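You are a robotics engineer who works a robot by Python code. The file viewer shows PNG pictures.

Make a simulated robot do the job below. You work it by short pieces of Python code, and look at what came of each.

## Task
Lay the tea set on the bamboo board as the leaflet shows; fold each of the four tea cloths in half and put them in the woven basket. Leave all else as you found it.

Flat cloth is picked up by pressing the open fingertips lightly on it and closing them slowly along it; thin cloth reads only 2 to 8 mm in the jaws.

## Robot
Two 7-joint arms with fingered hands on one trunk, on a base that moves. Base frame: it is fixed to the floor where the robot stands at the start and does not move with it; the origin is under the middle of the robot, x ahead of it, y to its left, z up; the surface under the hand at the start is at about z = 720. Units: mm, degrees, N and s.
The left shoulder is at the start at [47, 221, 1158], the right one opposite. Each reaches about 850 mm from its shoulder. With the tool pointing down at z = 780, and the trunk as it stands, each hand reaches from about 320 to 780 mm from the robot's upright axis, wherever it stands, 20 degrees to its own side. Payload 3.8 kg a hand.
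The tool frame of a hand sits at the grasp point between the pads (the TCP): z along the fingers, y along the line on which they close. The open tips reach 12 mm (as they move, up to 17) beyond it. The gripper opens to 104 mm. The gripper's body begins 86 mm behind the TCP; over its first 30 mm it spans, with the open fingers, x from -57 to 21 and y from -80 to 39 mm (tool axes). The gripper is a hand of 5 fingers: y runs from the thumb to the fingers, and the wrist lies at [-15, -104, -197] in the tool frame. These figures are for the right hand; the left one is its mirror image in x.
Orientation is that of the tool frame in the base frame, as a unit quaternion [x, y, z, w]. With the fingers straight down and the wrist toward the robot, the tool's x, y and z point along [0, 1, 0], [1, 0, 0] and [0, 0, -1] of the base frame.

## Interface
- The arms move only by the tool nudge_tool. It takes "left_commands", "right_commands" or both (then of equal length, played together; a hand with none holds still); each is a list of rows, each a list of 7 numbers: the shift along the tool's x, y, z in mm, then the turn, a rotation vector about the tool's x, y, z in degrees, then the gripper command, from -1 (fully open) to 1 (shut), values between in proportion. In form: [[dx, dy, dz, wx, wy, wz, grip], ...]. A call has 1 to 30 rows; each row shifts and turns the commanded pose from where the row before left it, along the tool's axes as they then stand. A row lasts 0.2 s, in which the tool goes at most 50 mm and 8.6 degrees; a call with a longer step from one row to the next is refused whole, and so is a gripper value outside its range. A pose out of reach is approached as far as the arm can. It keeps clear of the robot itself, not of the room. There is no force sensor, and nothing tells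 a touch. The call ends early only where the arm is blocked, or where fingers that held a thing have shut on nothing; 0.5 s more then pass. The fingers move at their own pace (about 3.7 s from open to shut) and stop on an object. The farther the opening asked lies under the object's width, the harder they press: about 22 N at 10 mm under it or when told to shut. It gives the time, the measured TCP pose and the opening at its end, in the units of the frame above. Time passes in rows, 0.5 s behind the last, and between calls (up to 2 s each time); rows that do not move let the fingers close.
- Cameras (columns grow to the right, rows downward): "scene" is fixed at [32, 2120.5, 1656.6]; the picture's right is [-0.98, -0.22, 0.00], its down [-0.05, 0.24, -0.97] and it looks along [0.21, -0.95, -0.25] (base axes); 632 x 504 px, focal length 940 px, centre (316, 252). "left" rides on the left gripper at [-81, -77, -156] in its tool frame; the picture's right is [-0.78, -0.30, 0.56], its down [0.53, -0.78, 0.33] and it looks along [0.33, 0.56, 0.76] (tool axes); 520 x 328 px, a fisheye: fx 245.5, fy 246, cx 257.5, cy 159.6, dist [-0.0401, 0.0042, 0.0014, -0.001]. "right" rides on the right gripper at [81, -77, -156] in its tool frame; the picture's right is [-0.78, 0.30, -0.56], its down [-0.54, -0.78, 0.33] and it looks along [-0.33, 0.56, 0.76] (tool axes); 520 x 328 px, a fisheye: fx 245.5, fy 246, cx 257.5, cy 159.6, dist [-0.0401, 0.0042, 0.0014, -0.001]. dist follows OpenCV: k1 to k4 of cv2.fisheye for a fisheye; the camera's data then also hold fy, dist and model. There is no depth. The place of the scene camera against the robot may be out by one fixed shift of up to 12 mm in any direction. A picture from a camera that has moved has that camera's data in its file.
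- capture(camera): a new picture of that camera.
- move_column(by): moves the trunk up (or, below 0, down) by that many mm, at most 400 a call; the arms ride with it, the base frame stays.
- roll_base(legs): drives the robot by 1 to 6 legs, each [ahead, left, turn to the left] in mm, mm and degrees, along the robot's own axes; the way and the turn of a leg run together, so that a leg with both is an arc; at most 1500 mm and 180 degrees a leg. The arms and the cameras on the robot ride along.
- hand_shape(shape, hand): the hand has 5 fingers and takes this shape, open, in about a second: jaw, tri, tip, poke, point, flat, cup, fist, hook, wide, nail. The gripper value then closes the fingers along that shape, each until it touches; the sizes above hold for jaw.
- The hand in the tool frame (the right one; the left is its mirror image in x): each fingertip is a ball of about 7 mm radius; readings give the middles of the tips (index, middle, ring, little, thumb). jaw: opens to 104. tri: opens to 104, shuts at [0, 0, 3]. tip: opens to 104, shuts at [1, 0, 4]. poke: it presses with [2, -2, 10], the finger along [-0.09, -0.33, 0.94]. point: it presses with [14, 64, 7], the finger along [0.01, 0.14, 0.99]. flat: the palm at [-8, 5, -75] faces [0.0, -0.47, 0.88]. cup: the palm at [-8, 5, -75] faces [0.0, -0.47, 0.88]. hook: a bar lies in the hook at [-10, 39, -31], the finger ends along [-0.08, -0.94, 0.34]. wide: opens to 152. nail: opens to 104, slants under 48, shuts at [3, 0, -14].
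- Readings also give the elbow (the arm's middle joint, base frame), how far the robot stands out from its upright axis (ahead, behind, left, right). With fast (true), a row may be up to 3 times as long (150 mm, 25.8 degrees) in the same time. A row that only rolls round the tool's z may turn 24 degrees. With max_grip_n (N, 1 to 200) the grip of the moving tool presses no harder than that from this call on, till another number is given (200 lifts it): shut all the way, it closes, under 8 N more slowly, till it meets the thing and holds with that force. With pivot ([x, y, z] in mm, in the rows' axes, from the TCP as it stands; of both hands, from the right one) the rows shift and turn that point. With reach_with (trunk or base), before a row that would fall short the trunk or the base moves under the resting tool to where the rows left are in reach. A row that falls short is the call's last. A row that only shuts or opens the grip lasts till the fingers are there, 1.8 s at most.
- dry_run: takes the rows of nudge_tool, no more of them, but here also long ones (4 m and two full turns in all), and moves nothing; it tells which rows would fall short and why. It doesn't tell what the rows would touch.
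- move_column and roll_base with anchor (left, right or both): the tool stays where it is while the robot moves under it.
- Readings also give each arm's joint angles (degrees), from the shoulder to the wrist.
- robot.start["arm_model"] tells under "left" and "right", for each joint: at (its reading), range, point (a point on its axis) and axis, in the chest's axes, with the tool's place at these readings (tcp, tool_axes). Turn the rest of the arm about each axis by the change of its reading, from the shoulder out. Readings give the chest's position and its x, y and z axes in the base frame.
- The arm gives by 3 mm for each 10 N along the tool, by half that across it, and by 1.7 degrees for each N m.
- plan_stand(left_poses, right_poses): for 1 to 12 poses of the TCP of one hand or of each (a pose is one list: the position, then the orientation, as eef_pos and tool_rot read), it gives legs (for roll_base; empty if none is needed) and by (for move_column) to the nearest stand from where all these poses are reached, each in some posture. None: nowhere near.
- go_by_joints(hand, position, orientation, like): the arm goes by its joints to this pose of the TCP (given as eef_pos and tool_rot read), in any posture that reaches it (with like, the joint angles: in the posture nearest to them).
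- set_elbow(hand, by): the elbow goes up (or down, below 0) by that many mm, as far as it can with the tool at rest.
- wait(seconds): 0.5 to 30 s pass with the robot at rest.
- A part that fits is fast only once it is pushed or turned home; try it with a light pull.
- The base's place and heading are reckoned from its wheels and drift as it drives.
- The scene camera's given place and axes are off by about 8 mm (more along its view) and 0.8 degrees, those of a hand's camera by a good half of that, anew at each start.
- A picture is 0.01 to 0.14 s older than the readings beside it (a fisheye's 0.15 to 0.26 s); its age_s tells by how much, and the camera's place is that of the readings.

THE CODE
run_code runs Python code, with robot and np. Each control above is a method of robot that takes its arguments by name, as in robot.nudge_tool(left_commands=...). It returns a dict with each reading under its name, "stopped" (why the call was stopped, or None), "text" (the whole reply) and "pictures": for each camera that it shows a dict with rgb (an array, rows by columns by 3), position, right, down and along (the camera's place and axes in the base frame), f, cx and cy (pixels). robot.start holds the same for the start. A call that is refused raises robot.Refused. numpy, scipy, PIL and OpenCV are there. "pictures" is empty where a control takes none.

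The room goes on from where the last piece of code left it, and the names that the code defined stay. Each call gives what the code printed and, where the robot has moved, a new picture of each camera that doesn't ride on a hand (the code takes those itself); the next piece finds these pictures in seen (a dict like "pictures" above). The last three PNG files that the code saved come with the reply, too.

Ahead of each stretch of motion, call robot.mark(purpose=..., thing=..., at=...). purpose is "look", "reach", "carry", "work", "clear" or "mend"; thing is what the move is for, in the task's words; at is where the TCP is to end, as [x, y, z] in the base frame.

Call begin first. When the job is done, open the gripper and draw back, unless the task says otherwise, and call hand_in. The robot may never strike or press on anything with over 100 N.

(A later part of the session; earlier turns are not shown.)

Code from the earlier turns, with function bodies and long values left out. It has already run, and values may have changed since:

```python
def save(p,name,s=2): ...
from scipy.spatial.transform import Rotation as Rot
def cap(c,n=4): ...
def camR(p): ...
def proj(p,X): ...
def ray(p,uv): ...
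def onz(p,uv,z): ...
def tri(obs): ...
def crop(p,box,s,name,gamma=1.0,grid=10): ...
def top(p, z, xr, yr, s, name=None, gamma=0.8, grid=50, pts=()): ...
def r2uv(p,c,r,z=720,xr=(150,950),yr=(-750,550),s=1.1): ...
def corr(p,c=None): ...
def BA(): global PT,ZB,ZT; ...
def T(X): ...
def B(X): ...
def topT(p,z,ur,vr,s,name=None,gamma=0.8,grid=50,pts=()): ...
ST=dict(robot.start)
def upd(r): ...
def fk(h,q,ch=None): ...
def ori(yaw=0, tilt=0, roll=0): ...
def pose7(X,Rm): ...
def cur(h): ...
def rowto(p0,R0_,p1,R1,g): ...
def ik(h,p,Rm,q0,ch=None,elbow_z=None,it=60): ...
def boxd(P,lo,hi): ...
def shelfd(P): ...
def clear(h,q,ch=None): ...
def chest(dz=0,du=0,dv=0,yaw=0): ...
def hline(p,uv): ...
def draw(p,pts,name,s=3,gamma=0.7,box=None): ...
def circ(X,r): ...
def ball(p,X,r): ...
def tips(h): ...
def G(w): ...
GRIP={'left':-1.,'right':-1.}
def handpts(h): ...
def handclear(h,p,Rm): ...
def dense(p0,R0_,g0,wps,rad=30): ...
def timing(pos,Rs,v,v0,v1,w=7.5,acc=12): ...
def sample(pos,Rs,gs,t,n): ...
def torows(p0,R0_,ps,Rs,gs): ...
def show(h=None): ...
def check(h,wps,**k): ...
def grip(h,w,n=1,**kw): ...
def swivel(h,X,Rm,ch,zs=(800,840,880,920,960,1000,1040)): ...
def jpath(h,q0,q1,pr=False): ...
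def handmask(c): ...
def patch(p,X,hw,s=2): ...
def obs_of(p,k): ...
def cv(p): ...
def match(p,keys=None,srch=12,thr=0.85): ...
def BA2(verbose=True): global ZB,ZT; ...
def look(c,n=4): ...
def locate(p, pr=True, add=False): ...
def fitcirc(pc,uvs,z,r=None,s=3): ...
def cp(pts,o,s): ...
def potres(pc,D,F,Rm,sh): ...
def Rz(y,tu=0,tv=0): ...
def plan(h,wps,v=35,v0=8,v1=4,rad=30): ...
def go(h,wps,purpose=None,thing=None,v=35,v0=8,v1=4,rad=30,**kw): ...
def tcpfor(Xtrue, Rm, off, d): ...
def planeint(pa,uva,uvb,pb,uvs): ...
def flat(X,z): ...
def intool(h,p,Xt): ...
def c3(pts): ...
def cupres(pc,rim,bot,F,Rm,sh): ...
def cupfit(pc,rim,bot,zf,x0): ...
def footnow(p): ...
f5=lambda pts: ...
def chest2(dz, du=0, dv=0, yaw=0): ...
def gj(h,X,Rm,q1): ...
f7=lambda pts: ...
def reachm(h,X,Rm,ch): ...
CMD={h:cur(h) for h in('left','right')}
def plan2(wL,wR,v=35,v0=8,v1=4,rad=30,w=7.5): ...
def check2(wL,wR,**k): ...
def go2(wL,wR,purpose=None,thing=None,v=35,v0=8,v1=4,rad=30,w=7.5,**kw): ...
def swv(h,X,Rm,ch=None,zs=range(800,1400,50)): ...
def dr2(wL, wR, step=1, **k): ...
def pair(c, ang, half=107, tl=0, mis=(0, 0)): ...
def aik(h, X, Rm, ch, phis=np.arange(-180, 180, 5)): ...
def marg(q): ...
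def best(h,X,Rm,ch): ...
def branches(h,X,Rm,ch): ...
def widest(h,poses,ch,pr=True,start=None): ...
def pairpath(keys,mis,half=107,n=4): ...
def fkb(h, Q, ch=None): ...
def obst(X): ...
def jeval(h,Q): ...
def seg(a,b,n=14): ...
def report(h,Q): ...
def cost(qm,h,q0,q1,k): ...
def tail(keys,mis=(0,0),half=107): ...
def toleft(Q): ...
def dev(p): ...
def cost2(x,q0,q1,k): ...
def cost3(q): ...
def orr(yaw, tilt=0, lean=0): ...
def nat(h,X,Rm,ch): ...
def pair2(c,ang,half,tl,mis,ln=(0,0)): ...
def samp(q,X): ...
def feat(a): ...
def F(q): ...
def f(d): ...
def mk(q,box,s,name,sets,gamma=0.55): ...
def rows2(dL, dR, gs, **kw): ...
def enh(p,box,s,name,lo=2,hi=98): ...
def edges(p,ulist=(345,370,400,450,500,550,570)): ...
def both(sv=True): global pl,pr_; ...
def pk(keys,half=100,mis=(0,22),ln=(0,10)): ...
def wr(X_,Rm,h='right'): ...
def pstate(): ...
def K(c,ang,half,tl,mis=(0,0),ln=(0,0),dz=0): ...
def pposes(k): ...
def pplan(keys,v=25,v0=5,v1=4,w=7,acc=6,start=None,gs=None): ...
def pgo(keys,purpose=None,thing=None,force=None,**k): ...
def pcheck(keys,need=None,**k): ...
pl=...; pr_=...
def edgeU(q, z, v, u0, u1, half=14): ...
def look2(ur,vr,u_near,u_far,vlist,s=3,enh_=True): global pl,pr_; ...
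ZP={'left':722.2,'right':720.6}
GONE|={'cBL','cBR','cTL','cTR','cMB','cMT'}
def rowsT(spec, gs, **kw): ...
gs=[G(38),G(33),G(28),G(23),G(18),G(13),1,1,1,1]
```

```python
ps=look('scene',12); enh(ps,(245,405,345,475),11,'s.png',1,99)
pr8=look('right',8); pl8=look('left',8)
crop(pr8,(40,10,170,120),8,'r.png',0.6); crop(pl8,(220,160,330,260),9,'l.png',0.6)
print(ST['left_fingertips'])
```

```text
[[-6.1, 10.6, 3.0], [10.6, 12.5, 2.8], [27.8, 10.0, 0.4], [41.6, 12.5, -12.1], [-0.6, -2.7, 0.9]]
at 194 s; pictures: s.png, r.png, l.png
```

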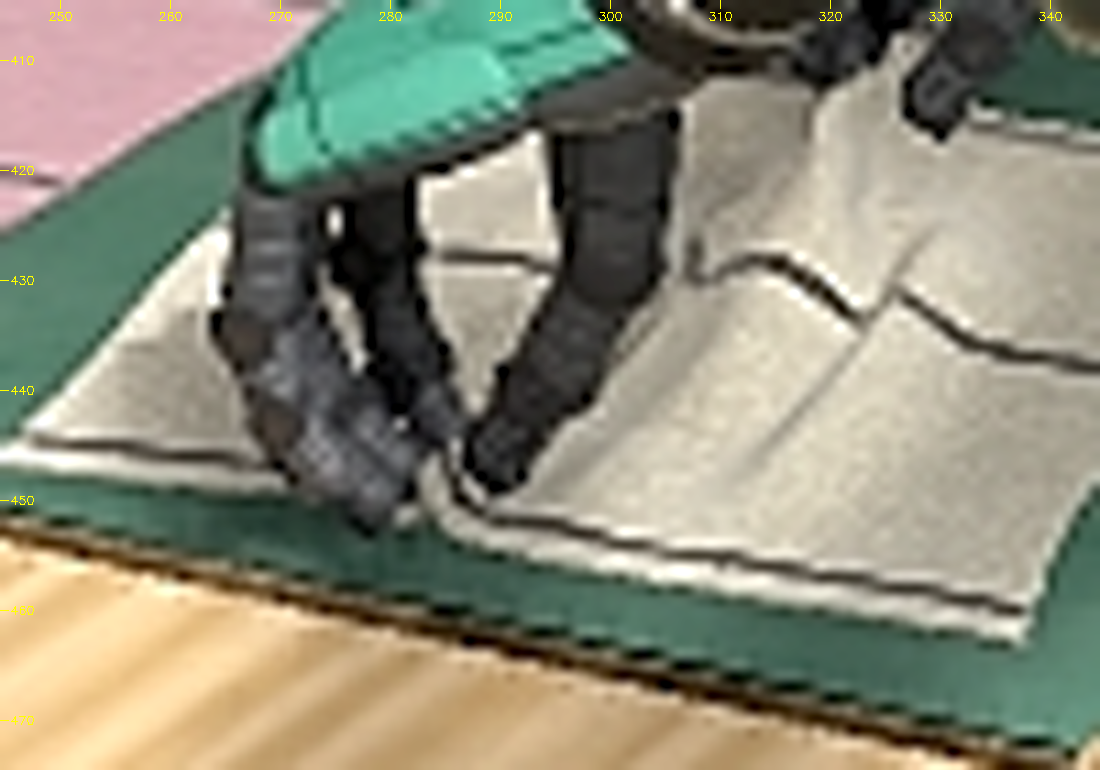

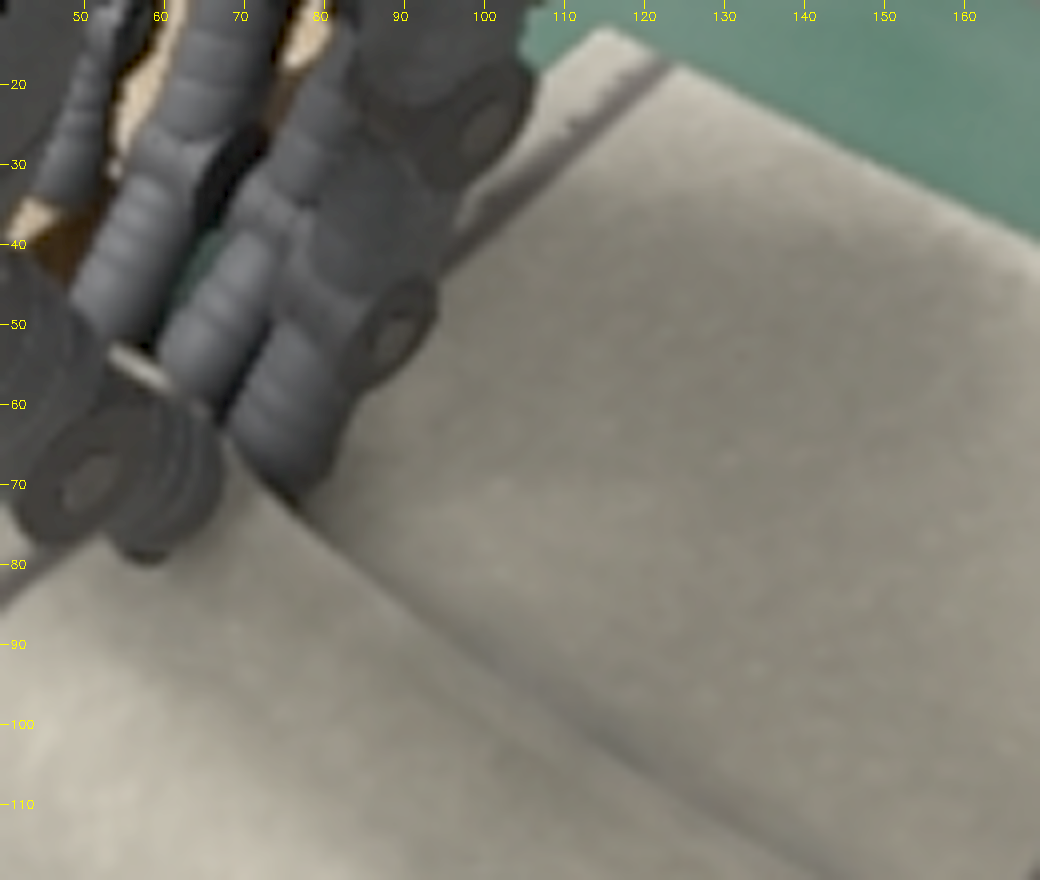

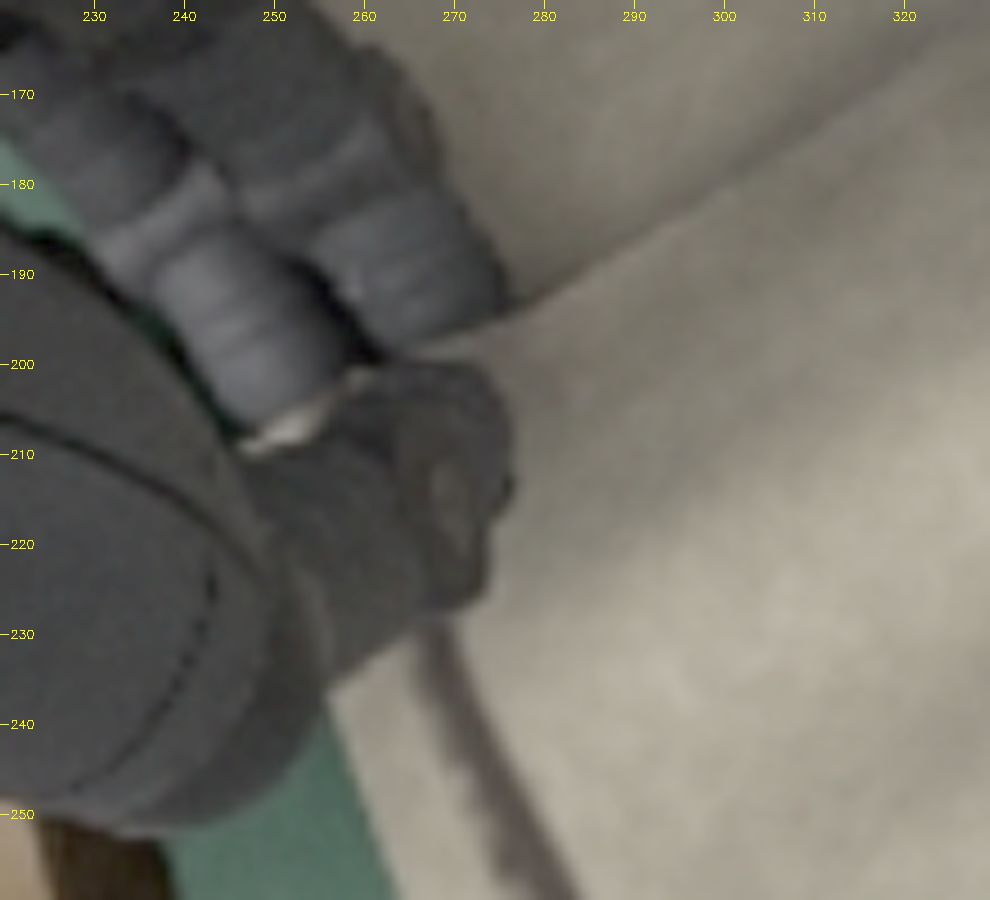

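```python
S_=cv(ps)
topT(S_,ZT+2.5,(300,640),(90,410),3,'s.png',1.0)
enh(ps,(230,400,380,475),8,'s2.png',1,99)
for h in CMD: print(h,[proj(S_,t).round(1).tolist() for t in tips(h)[[0,1,4]]])
```

```text
left [[284.5, 443.1], [280.0, 445.9], [288.3, 444.7]]
right [[323.9, 412.6], [325.8, 410.4], [330.5, 412.1]]
at 194 s; pictures: s.png, s2.png
```

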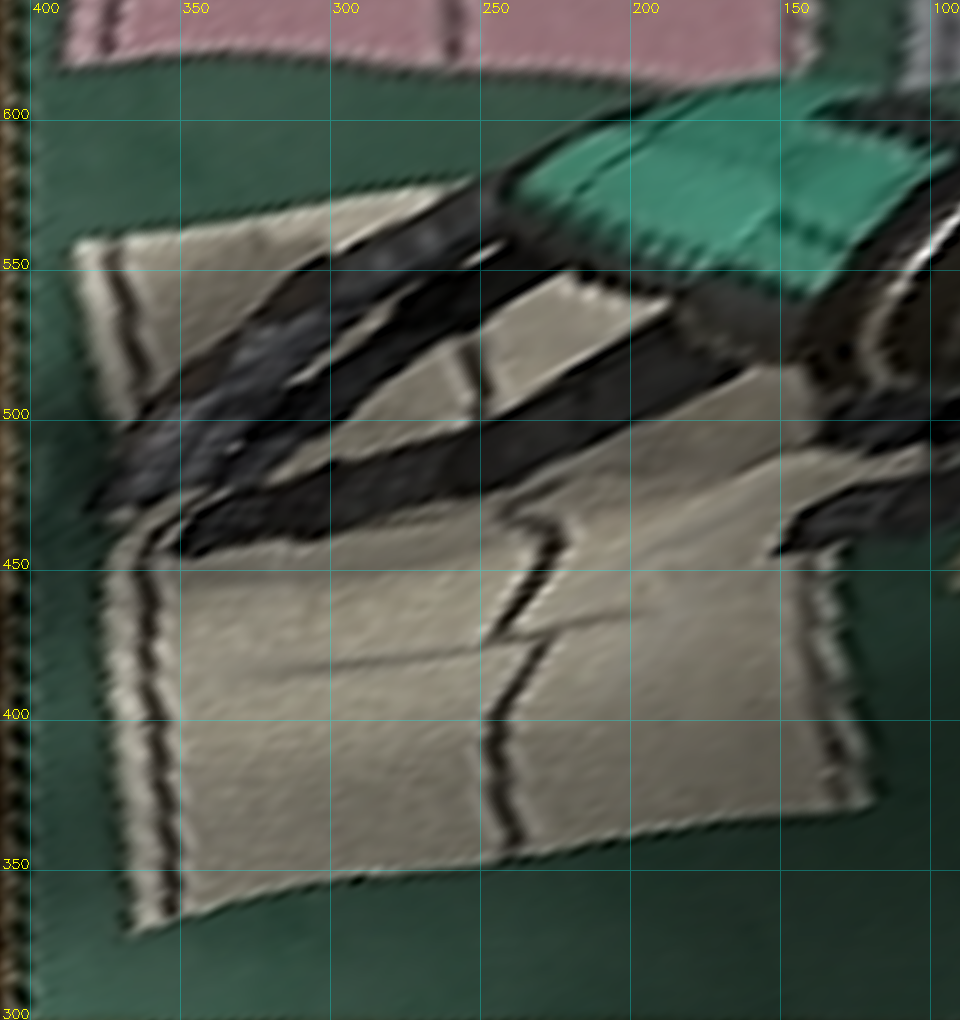

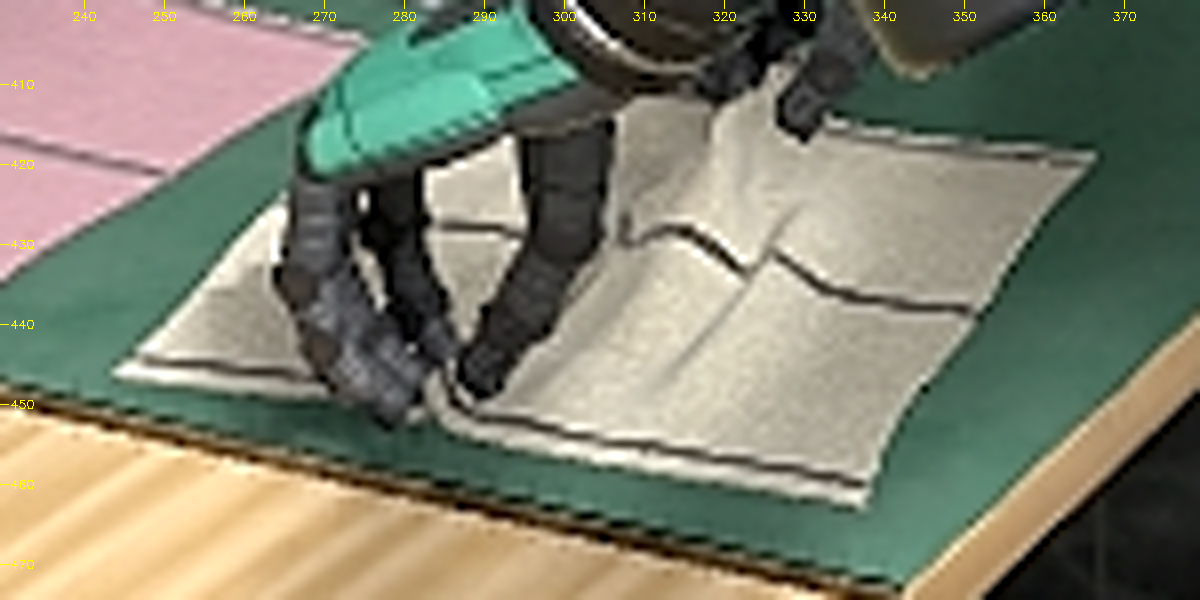

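```python
robot.mark(purpose='mend',thing='cream tea cloth',at=[float(x) for x in CMD['left'][0]+B([-15,0,0])])
print(T(CMD['left'][0]))
gs=[G(6),G(13),G(19),G(25),G(31),G(37),G(42),G(42),G(42),G(42)]
ds=[[0,0,3],[-1,0,4],[-3.5,0,4.5],[-6.5,0,5],[-9.5,0,5],[-12.5,0,5],[-15,0,5],[-15.5,0,4.5],[-15.5,0,2],[-15.5,0,-0.5]]
r=rowsT({'left':(ds,[0,.3,.6,.9,1.2,1.5])},gs)
look2((300,640),(90,410),(335,400),(525,595),(340,290))
ps=look('scene',8); enh(ps,(230,400,380,475),8,'s2.png',1,99)
```

```text
[462.  351.  733.3]
None
left T [451.5 352.4 734.7] w 41.4 elb [ 158.  626. 1050.] q [ 62.  90. -84. 144.  16. -53.  81.] chestz 1076.8
right T [463.8 142.5 731.4] w 9.7 elb [ 420. -157. 1094.] q [ 112.   14. -123.  124.   40.  -76.  123.] chestz 1076.8
   off cmd [array([5. , 1.4, 1.9]), array([ 0.8, -0.5,  2.3])]
[[-6.2, 28.3, 3.9], [11.4, 27.8, 4.8], [27.1, 28.6, 0.2], [43.1, 28.9, -11.8], [0.9, -26.5, 2.0]] [[6.1, 10.5, 2.6], [-11.0, 12.1, 4.3], [-27.8, 6.7, 1.6], [-42.8, 7.8, -10.7], [1.7, -5.5, 1.8]]
left tips [[479.8, 345.4, 733.1], [479.9, 363.0, 731.6], [425.2, 353.9, 730.7]] [(340, nan, 567.25), (290, 352.75, 577.25)]
right tips [[474.0, 149.2, 729.4], [476.6, 132.2, 727.3], [458.3, 143.9, 729.4]] [(340, nan, 561.25), (290, 350.25, 571.0)]
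at 197 s; pictures: scene, l.png, r.png, s2.png
```

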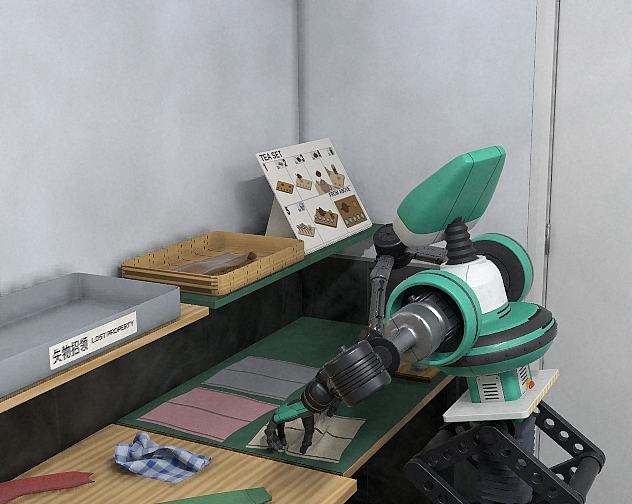

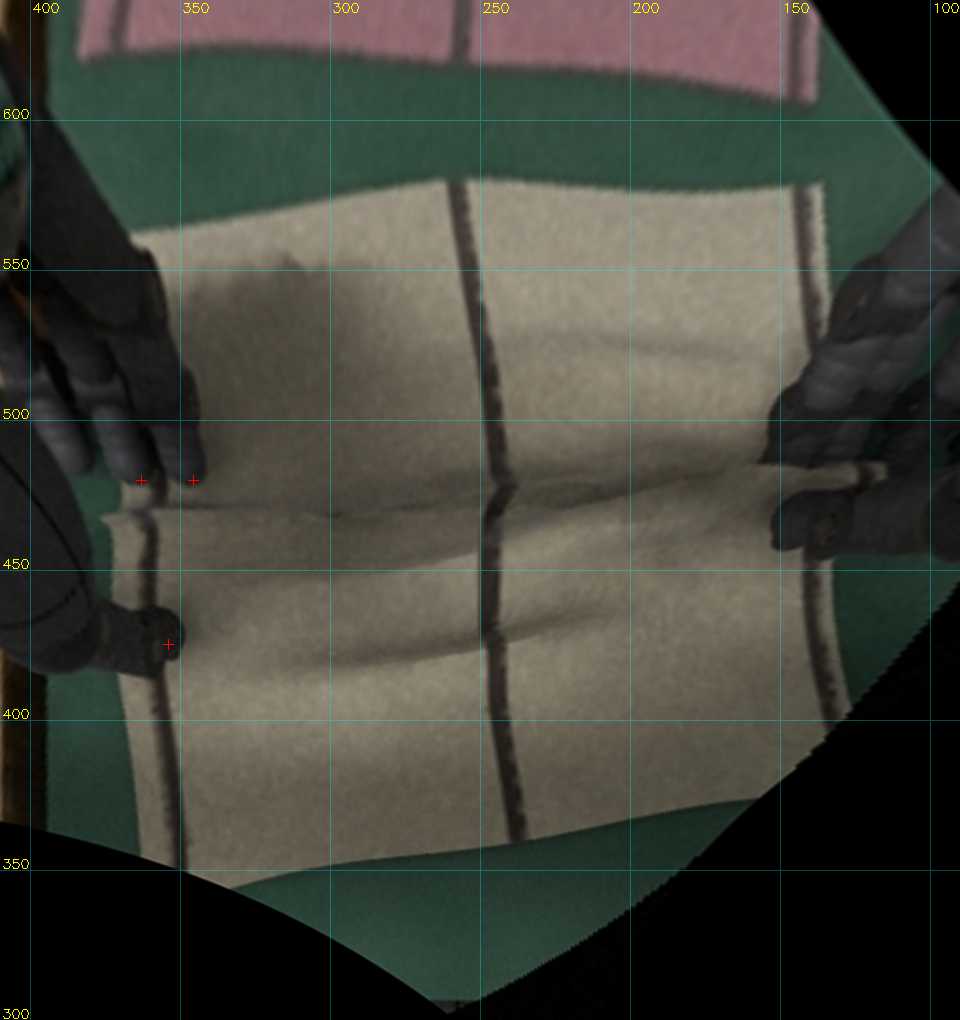

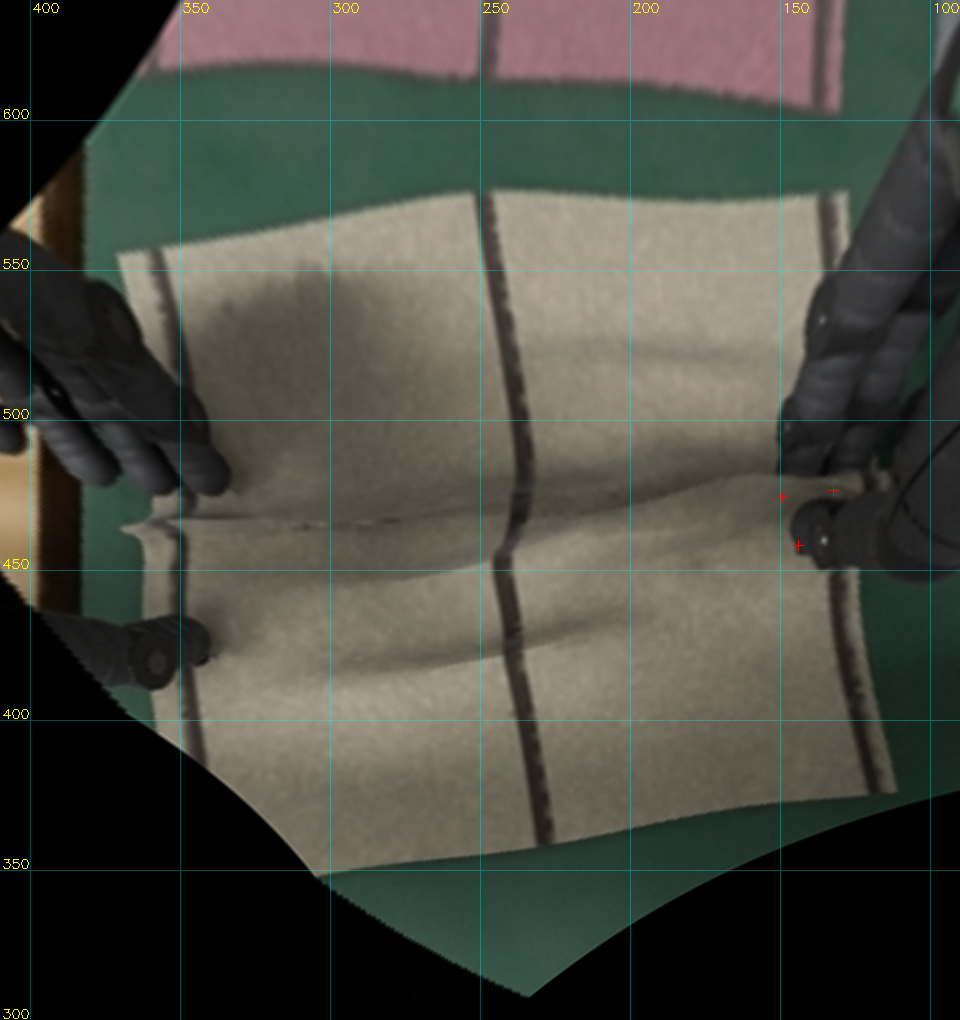

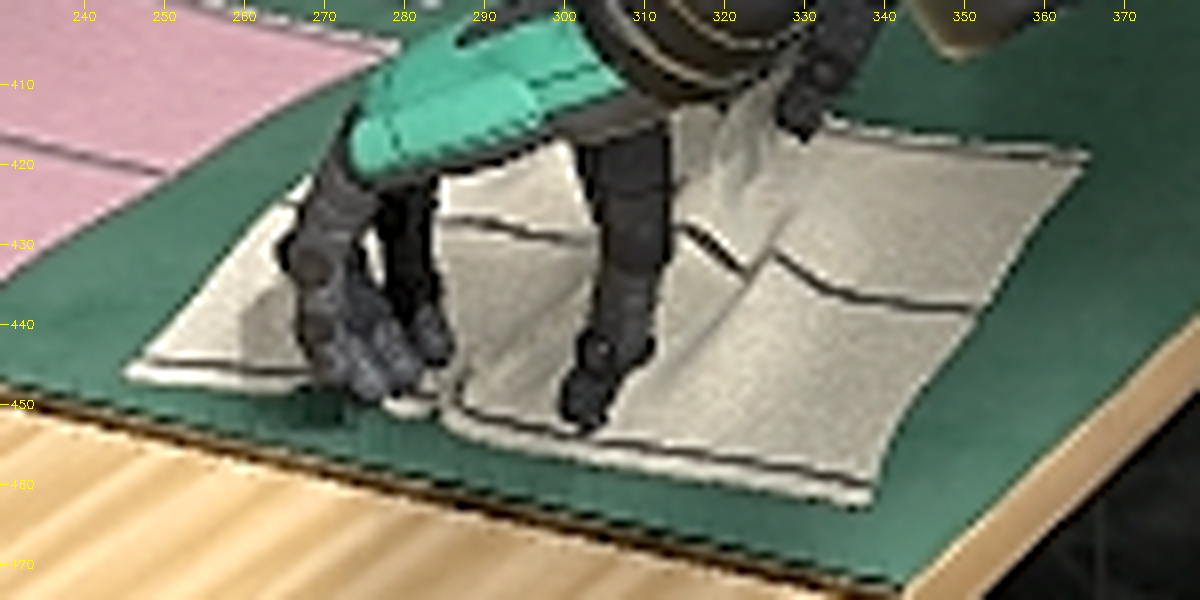

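```python
gs=list(np.linspace(G(42),G(13),9)[1:])+[1,1,1,1]
ds=[[5+12.5*(i+1)/8,0,-0.2-1.8*(i+1)/8] for i in range(8)]
robot.mark(purpose='mend',thing='cream tea cloth',at=[float(x) for x in CMD['left'][0]+B(ds[-1])])
r=rowsT({'left':(ds,[0])},gs,max_grip_n=10)
look2((300,640),(90,410),(335,400),(525,595),(340,290))
ps=look('scene',8); enh(ps,(230,400,380,475),8,'s2.png',1,99)
```

```text
None
left T [465.7 351.  732.1] w 14.0 elb [ 170.  623. 1042.] q [ 63.  87. -83. 141.  18. -53.  80.] chestz 1076.7
right T [463.1 142.4 731.2] w 9.7 elb [ 420. -158. 1093.] q [ 112.   14. -123.  124.   40.  -76.  123.] chestz 1076.7
   off cmd [array([ 1.7, -0. ,  1.3]), array([ 0.1, -0.6,  2.1])]
[[-6.0, 10.2, 2.2], [11.3, 11.8, 2.8], [27.8, 10.1, 0.0], [41.7, 10.5, -11.9], [-0.8, -7.6, 0.9]] [[6.1, 10.5, 2.6], [-10.7, 10.4, 3.3], [-27.8, 6.7, 1.6], [-42.8, 7.8, -10.7], [1.1, -4.7, 0.0]]
left tips [[475.8, 344.7, 730.8], [477.9, 361.9, 729.8], [458.1, 350.3, 730.7]] [(340, nan, 567.25), (290, nan, 576.25)]
right tips [[473.3, 149.1, 729.2], [474.1, 132.3, 728.1], [458.3, 143.3, 731.0]] [(340, nan, 561.75), (290, 368.5, 570.75)]
at 200 s; pictures: scene, l.png, r.png, s2.png
```

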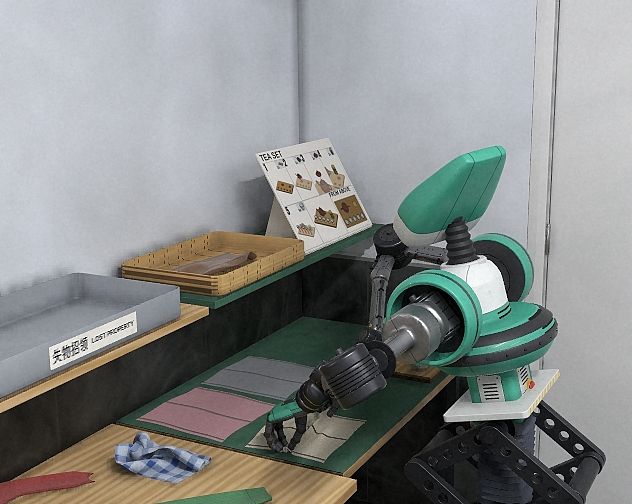

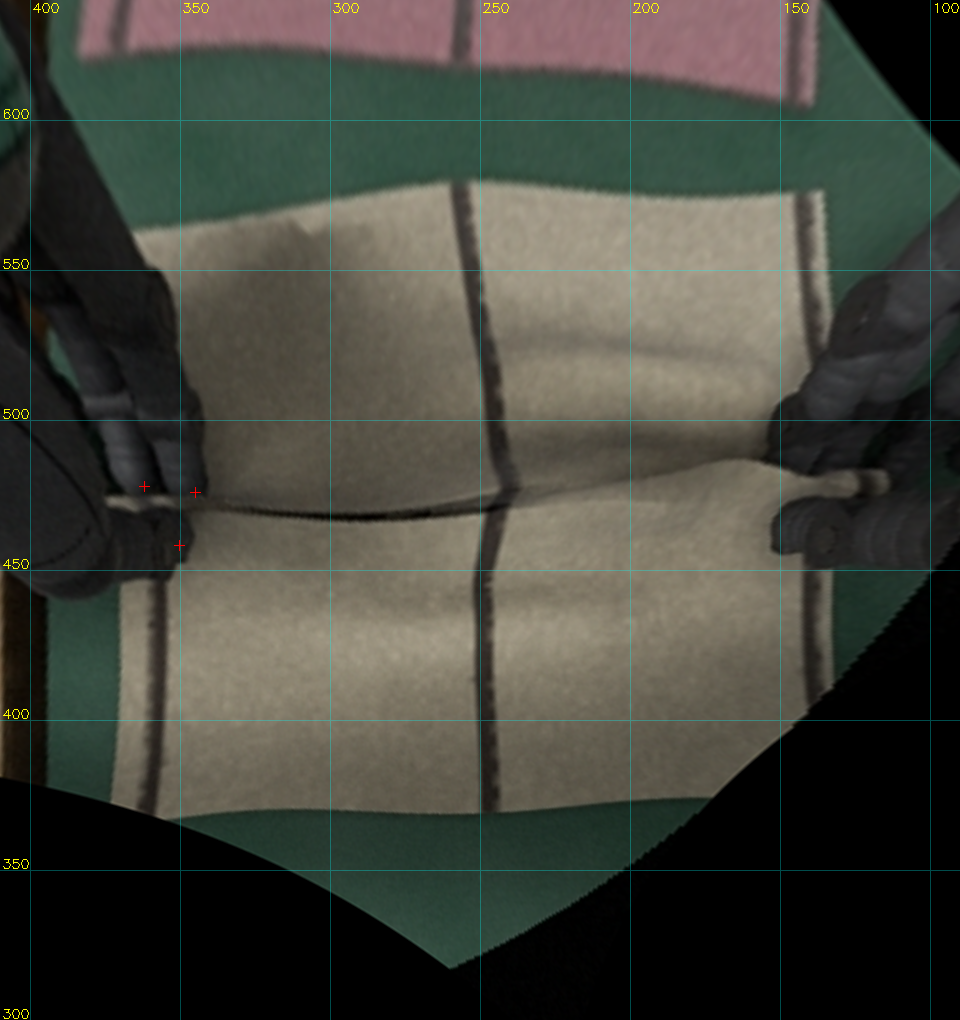

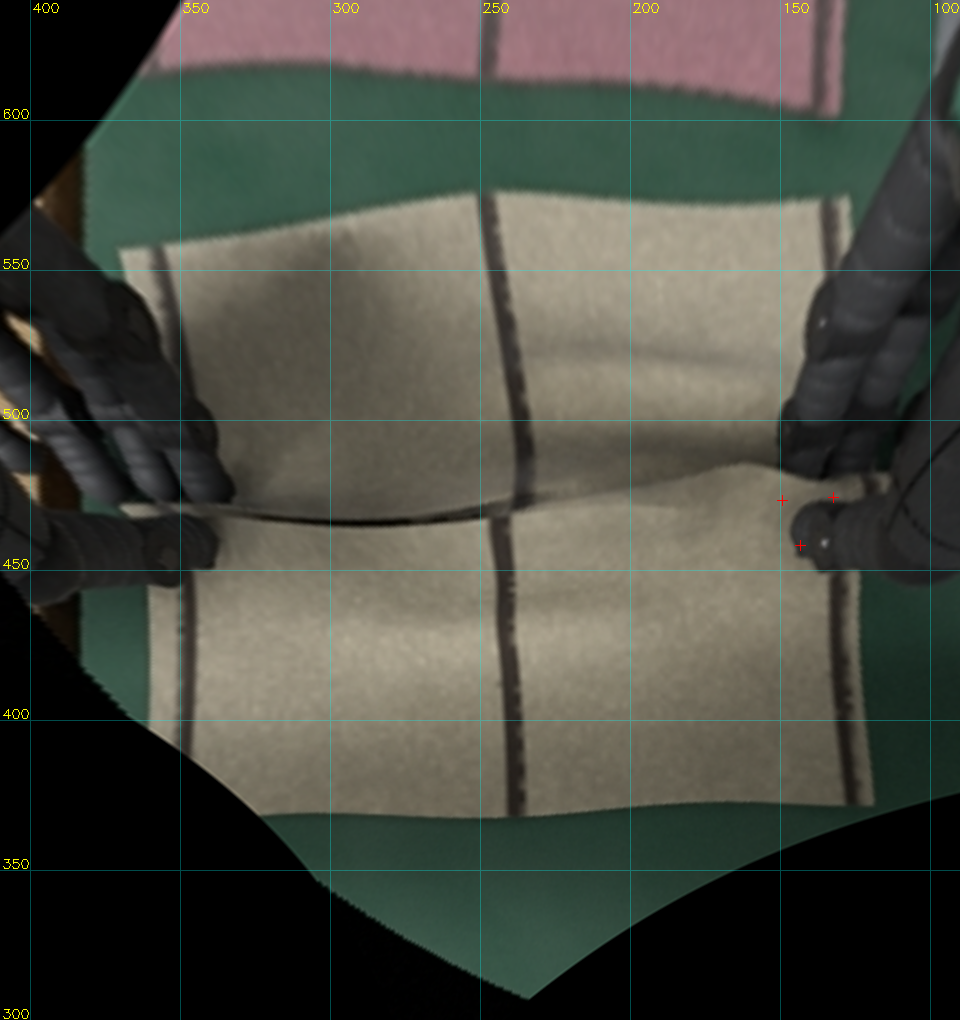

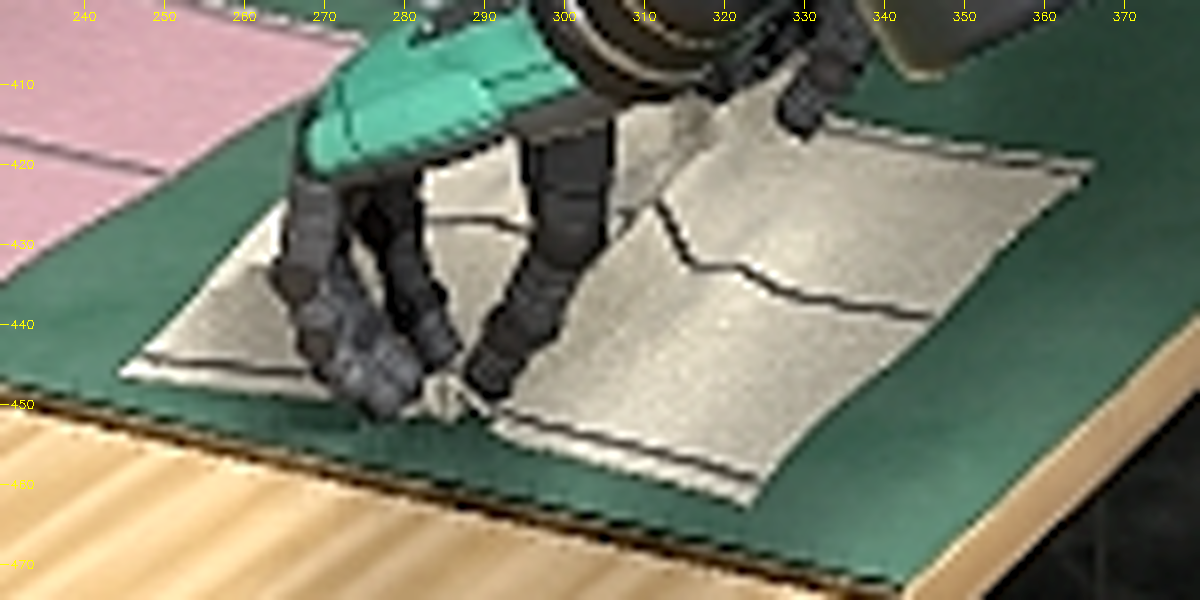

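```python
s0=pstate(); print(s0)
mis,ln=(-1.2,2.8),(1.5,-1.5)
k1=[K([470,247,748],0,104.2,(4,2),mis,ln,dz=2),K([482,246,775],0,104.2,(3,2),mis,ln,dz=2)]
k2=[K([505,240,830],0,104.4,2,mis,ln,dz=2),K([522,215,920],0,104.5,2,mis,ln,dz=2),K([528,175,1060],0,104.5,5,mis,ln,dz=2),K([532,155,1160],0,104.5,12,mis,ln,dz=2),K([575,148,1240],0,104.5,28,mis,ln,dz=2),K([720,145,1243],0,104.5,35,mis,ln,dz=2),K([845,143,1212],0,104.5,38,mis,ln,dz=2)]
if pcheck(k1+k2,v=30,need=15):
    pgo(k1,'work','cream tea cloth',v=9,v0=3,v1=6)
    pl=look('left'); pr_=look('right'); ps=look('scene',6)
    crop(pl,(150,0,520,328),3,'l.png',0.8,50); crop(pr_,(0,0,370,328),3,'r.png',0.8,50); enh(ps,(220,380,380,475),7,'s.png',1,99)
```

```text
[463.5 247.  729.9  -0.3 104.    1.7   4.5   2.   -0.8   3.    1.5  -1.5]
33 rows; cam gap 60 clear [234, 223, 207, 184, 155, 128, 103, 82, 65, 49, 31, 26, 26, 26, 35, 40, 60, 87, 115, 142, 129, 111, 97, 92, 91, 90, 85, 79, 73, 67, 63, 60, 57]
['every row is in reach']
left T [485.3 351.1 773.6] w 6.5 elb [ 172.  624. 1048.] q [ 68.  87. -78. 142.  33. -56.  72.] chestz 1076.9
right T [482.6 142.3 775.5] w 9.4 elb [ 413. -171. 1124.] q [ 118.   17. -119.  124.   47.  -74.  118.] chestz 1076.9
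   off cmd [array([ 3.3,  0.9, -2.4]), array([0.6, 0.5, 1.5])]
[[-6.2, 10.1, 3.7], [10.6, 7.9, 3.4], [27.4, 4.8, -0.6], [42.7, 5.9, -12.0], [-1.2, -4.4, 0.1]] [[6.1, 10.5, 2.6], [-10.7, 10.4, 3.3], [-27.8, 6.7, 1.6], [-42.8, 7.8, -10.7], [1.1, -4.7, 0.0]]
at 202 s; pictures: scene, l.png, r.png, s.png
```

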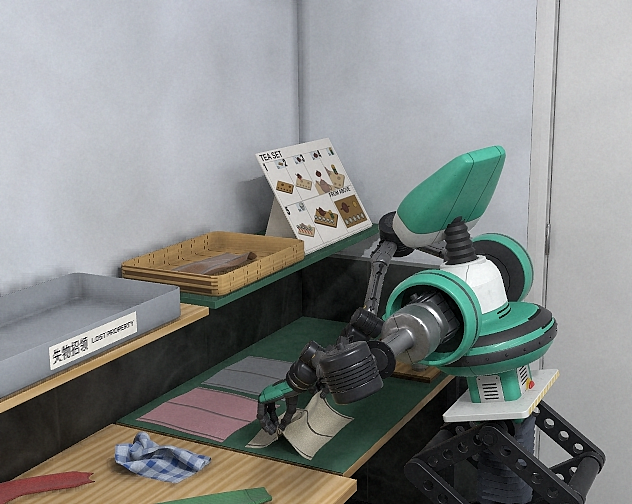

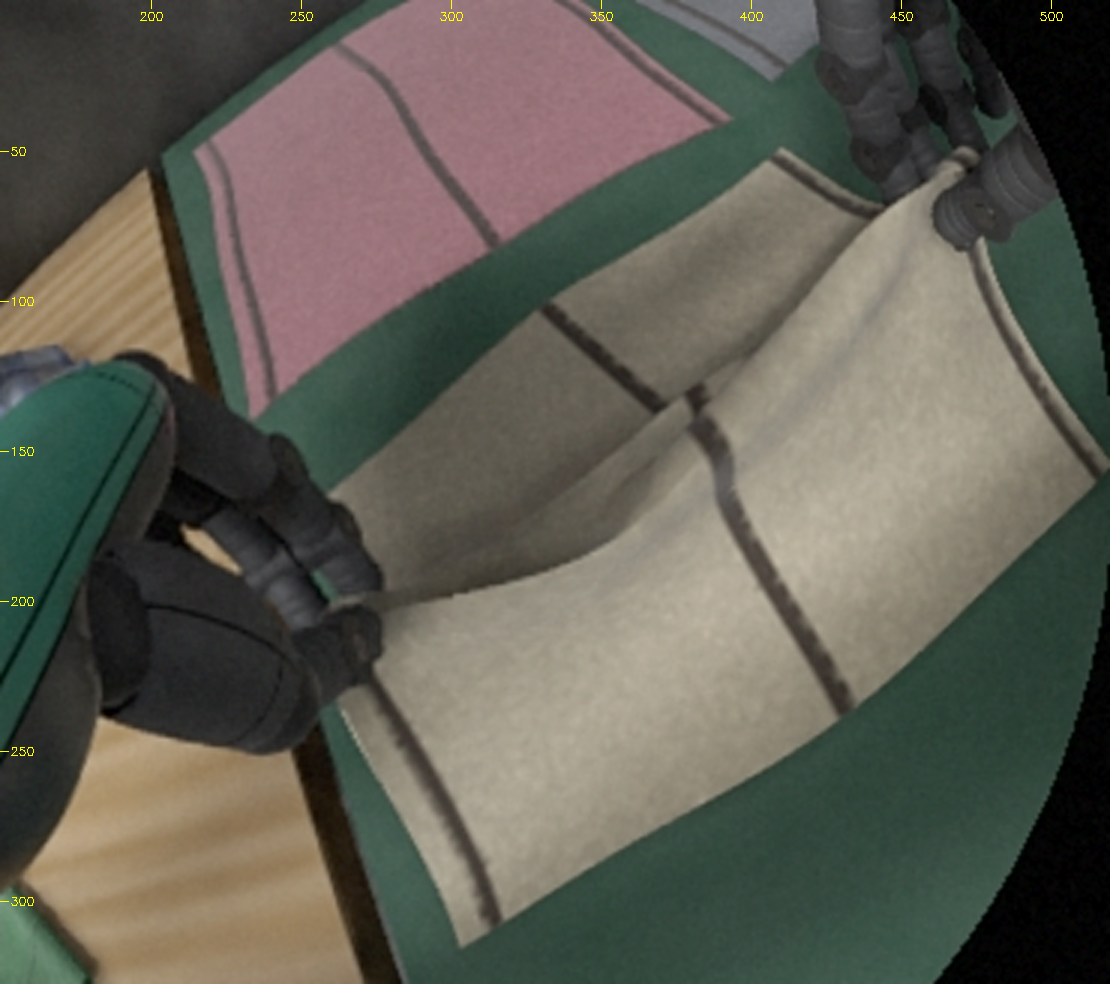

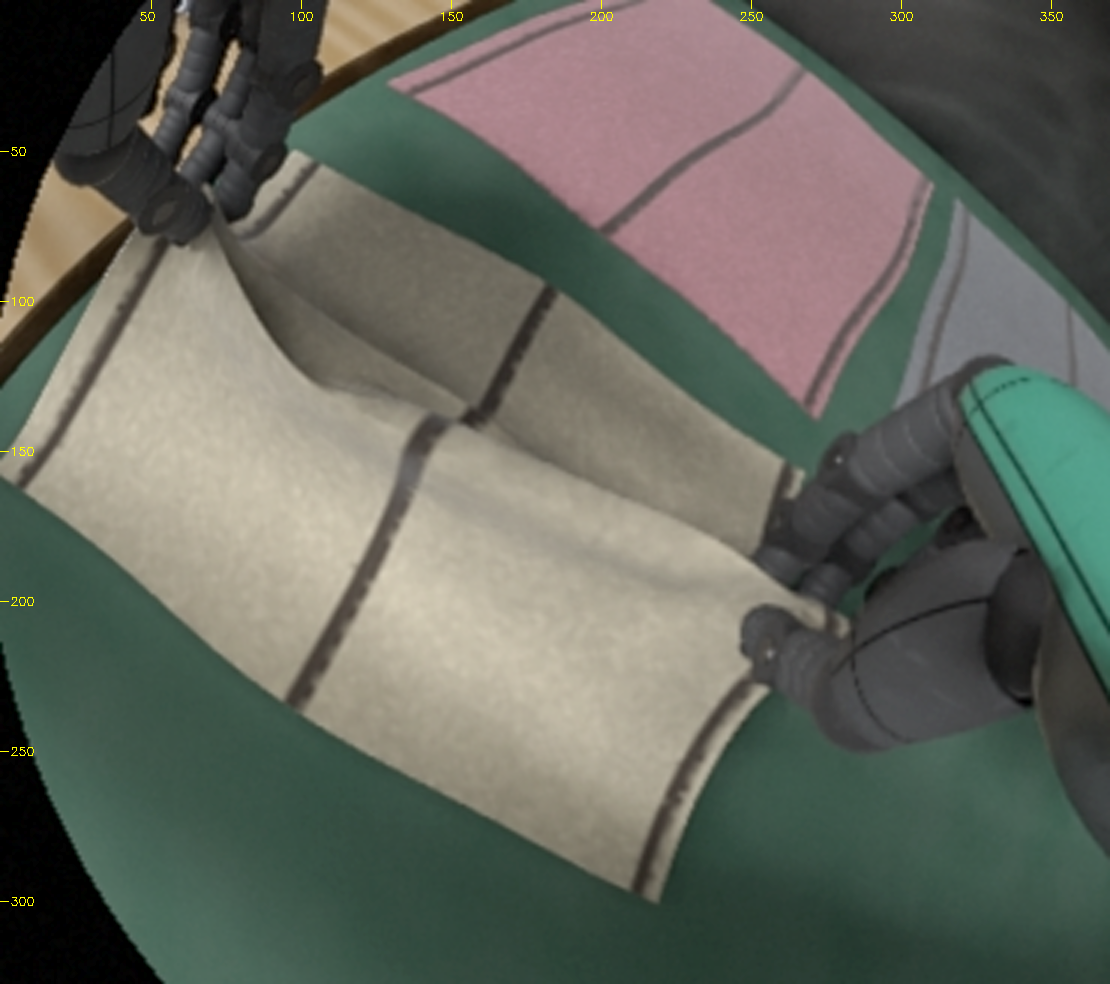

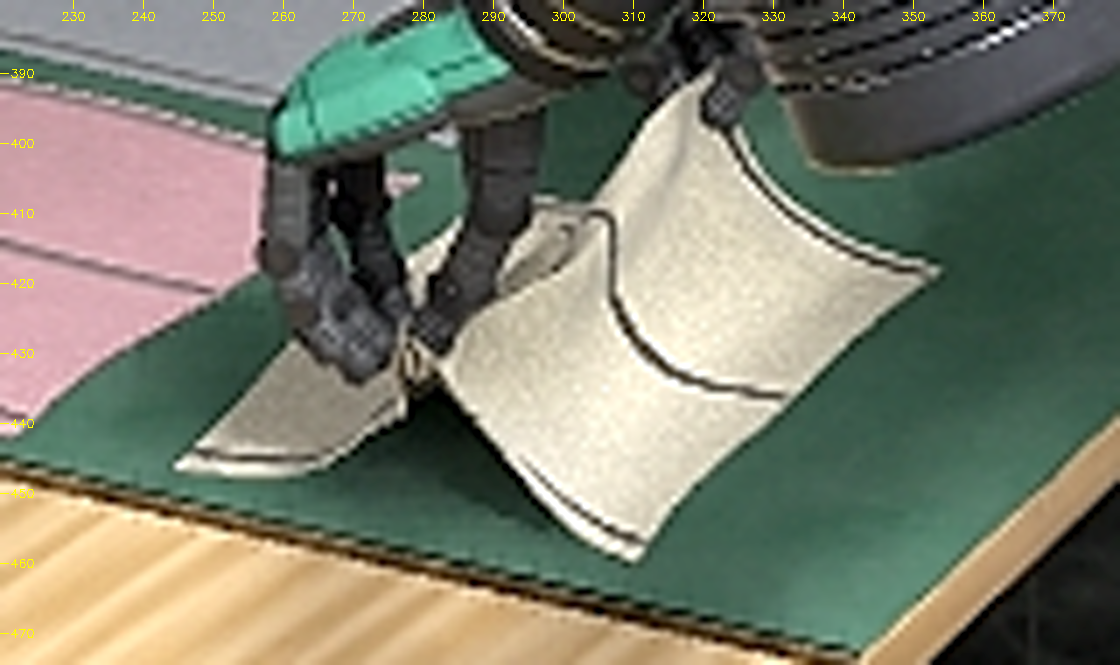

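```python
k2=[K([507,240,828],0,104.4,2,mis,ln,dz=2),K([523,215,920],0,104.5,2,mis,ln,dz=2),K([528,175,1060],0,104.5,5,mis,ln,dz=2),K([532,155,1160],0,104.5,12,mis,ln,dz=2),K([575,148,1236],0,104.5,26,mis,ln,dz=3),K([710,144,1236],0,104.5,31,mis,ln,dz=3),K([815,141,1195],0,104.5,33,mis,ln,dz=3)]
if pcheck(k2,v=28,need=15):
    pgo(k2,'carry','cream tea cloth',v=28)
    pl=look('left'); pr_=look('right'); ps=look('scene',6)
    crop(pl,(150,0,520,328),3,'l.png',0.8,50); crop(pr_,(0,0,370,328),3,'r.png',0.8,50); crop(ps,(110,170,310,310),6,'s.png',0.8)
```

```text
32 rows; cam gap 61 clear [193, 179, 161, 137, 113, 92, 74, 61, 43, 28, 26, 25, 26, 35, 38, 54, 77, 102, 127, 138, 118, 102, 91, 87, 87, 82, 74, 66, 58, 52, 47, 44]
['every row is in reach']
left T [ 818.8  247.  1193.9] w 3.2 elb [ 401.  438. 1128.] q [114.  26. -63.  68.  45. -65.  38.] chestz 1076.8
right T [ 814.4   36.8 1196.3] w 9.4 elb [ 379. -193. 1203.] q [133.  22. -96.  65.  64. -53.  52.] chestz 1076.8
   off cmd [array([ 3.8,  1.5, -2.6]), array([-0.6,  0.3,  2.8])]
[[-7.0, 9.2, 4.2], [10.9, 6.5, 2.9], [27.1, 4.3, 0.8], [42.8, 5.3, -12.1], [-0.7, -5.0, 1.4]] [[6.1, 10.5, 2.6], [-10.7, 10.4, 3.3], [-27.8, 6.7, 1.6], [-42.8, 7.8, -10.7], [1.1, -4.7, 0.0]]
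at 211 s; pictures: scene, l.png, r.png, s.png
```

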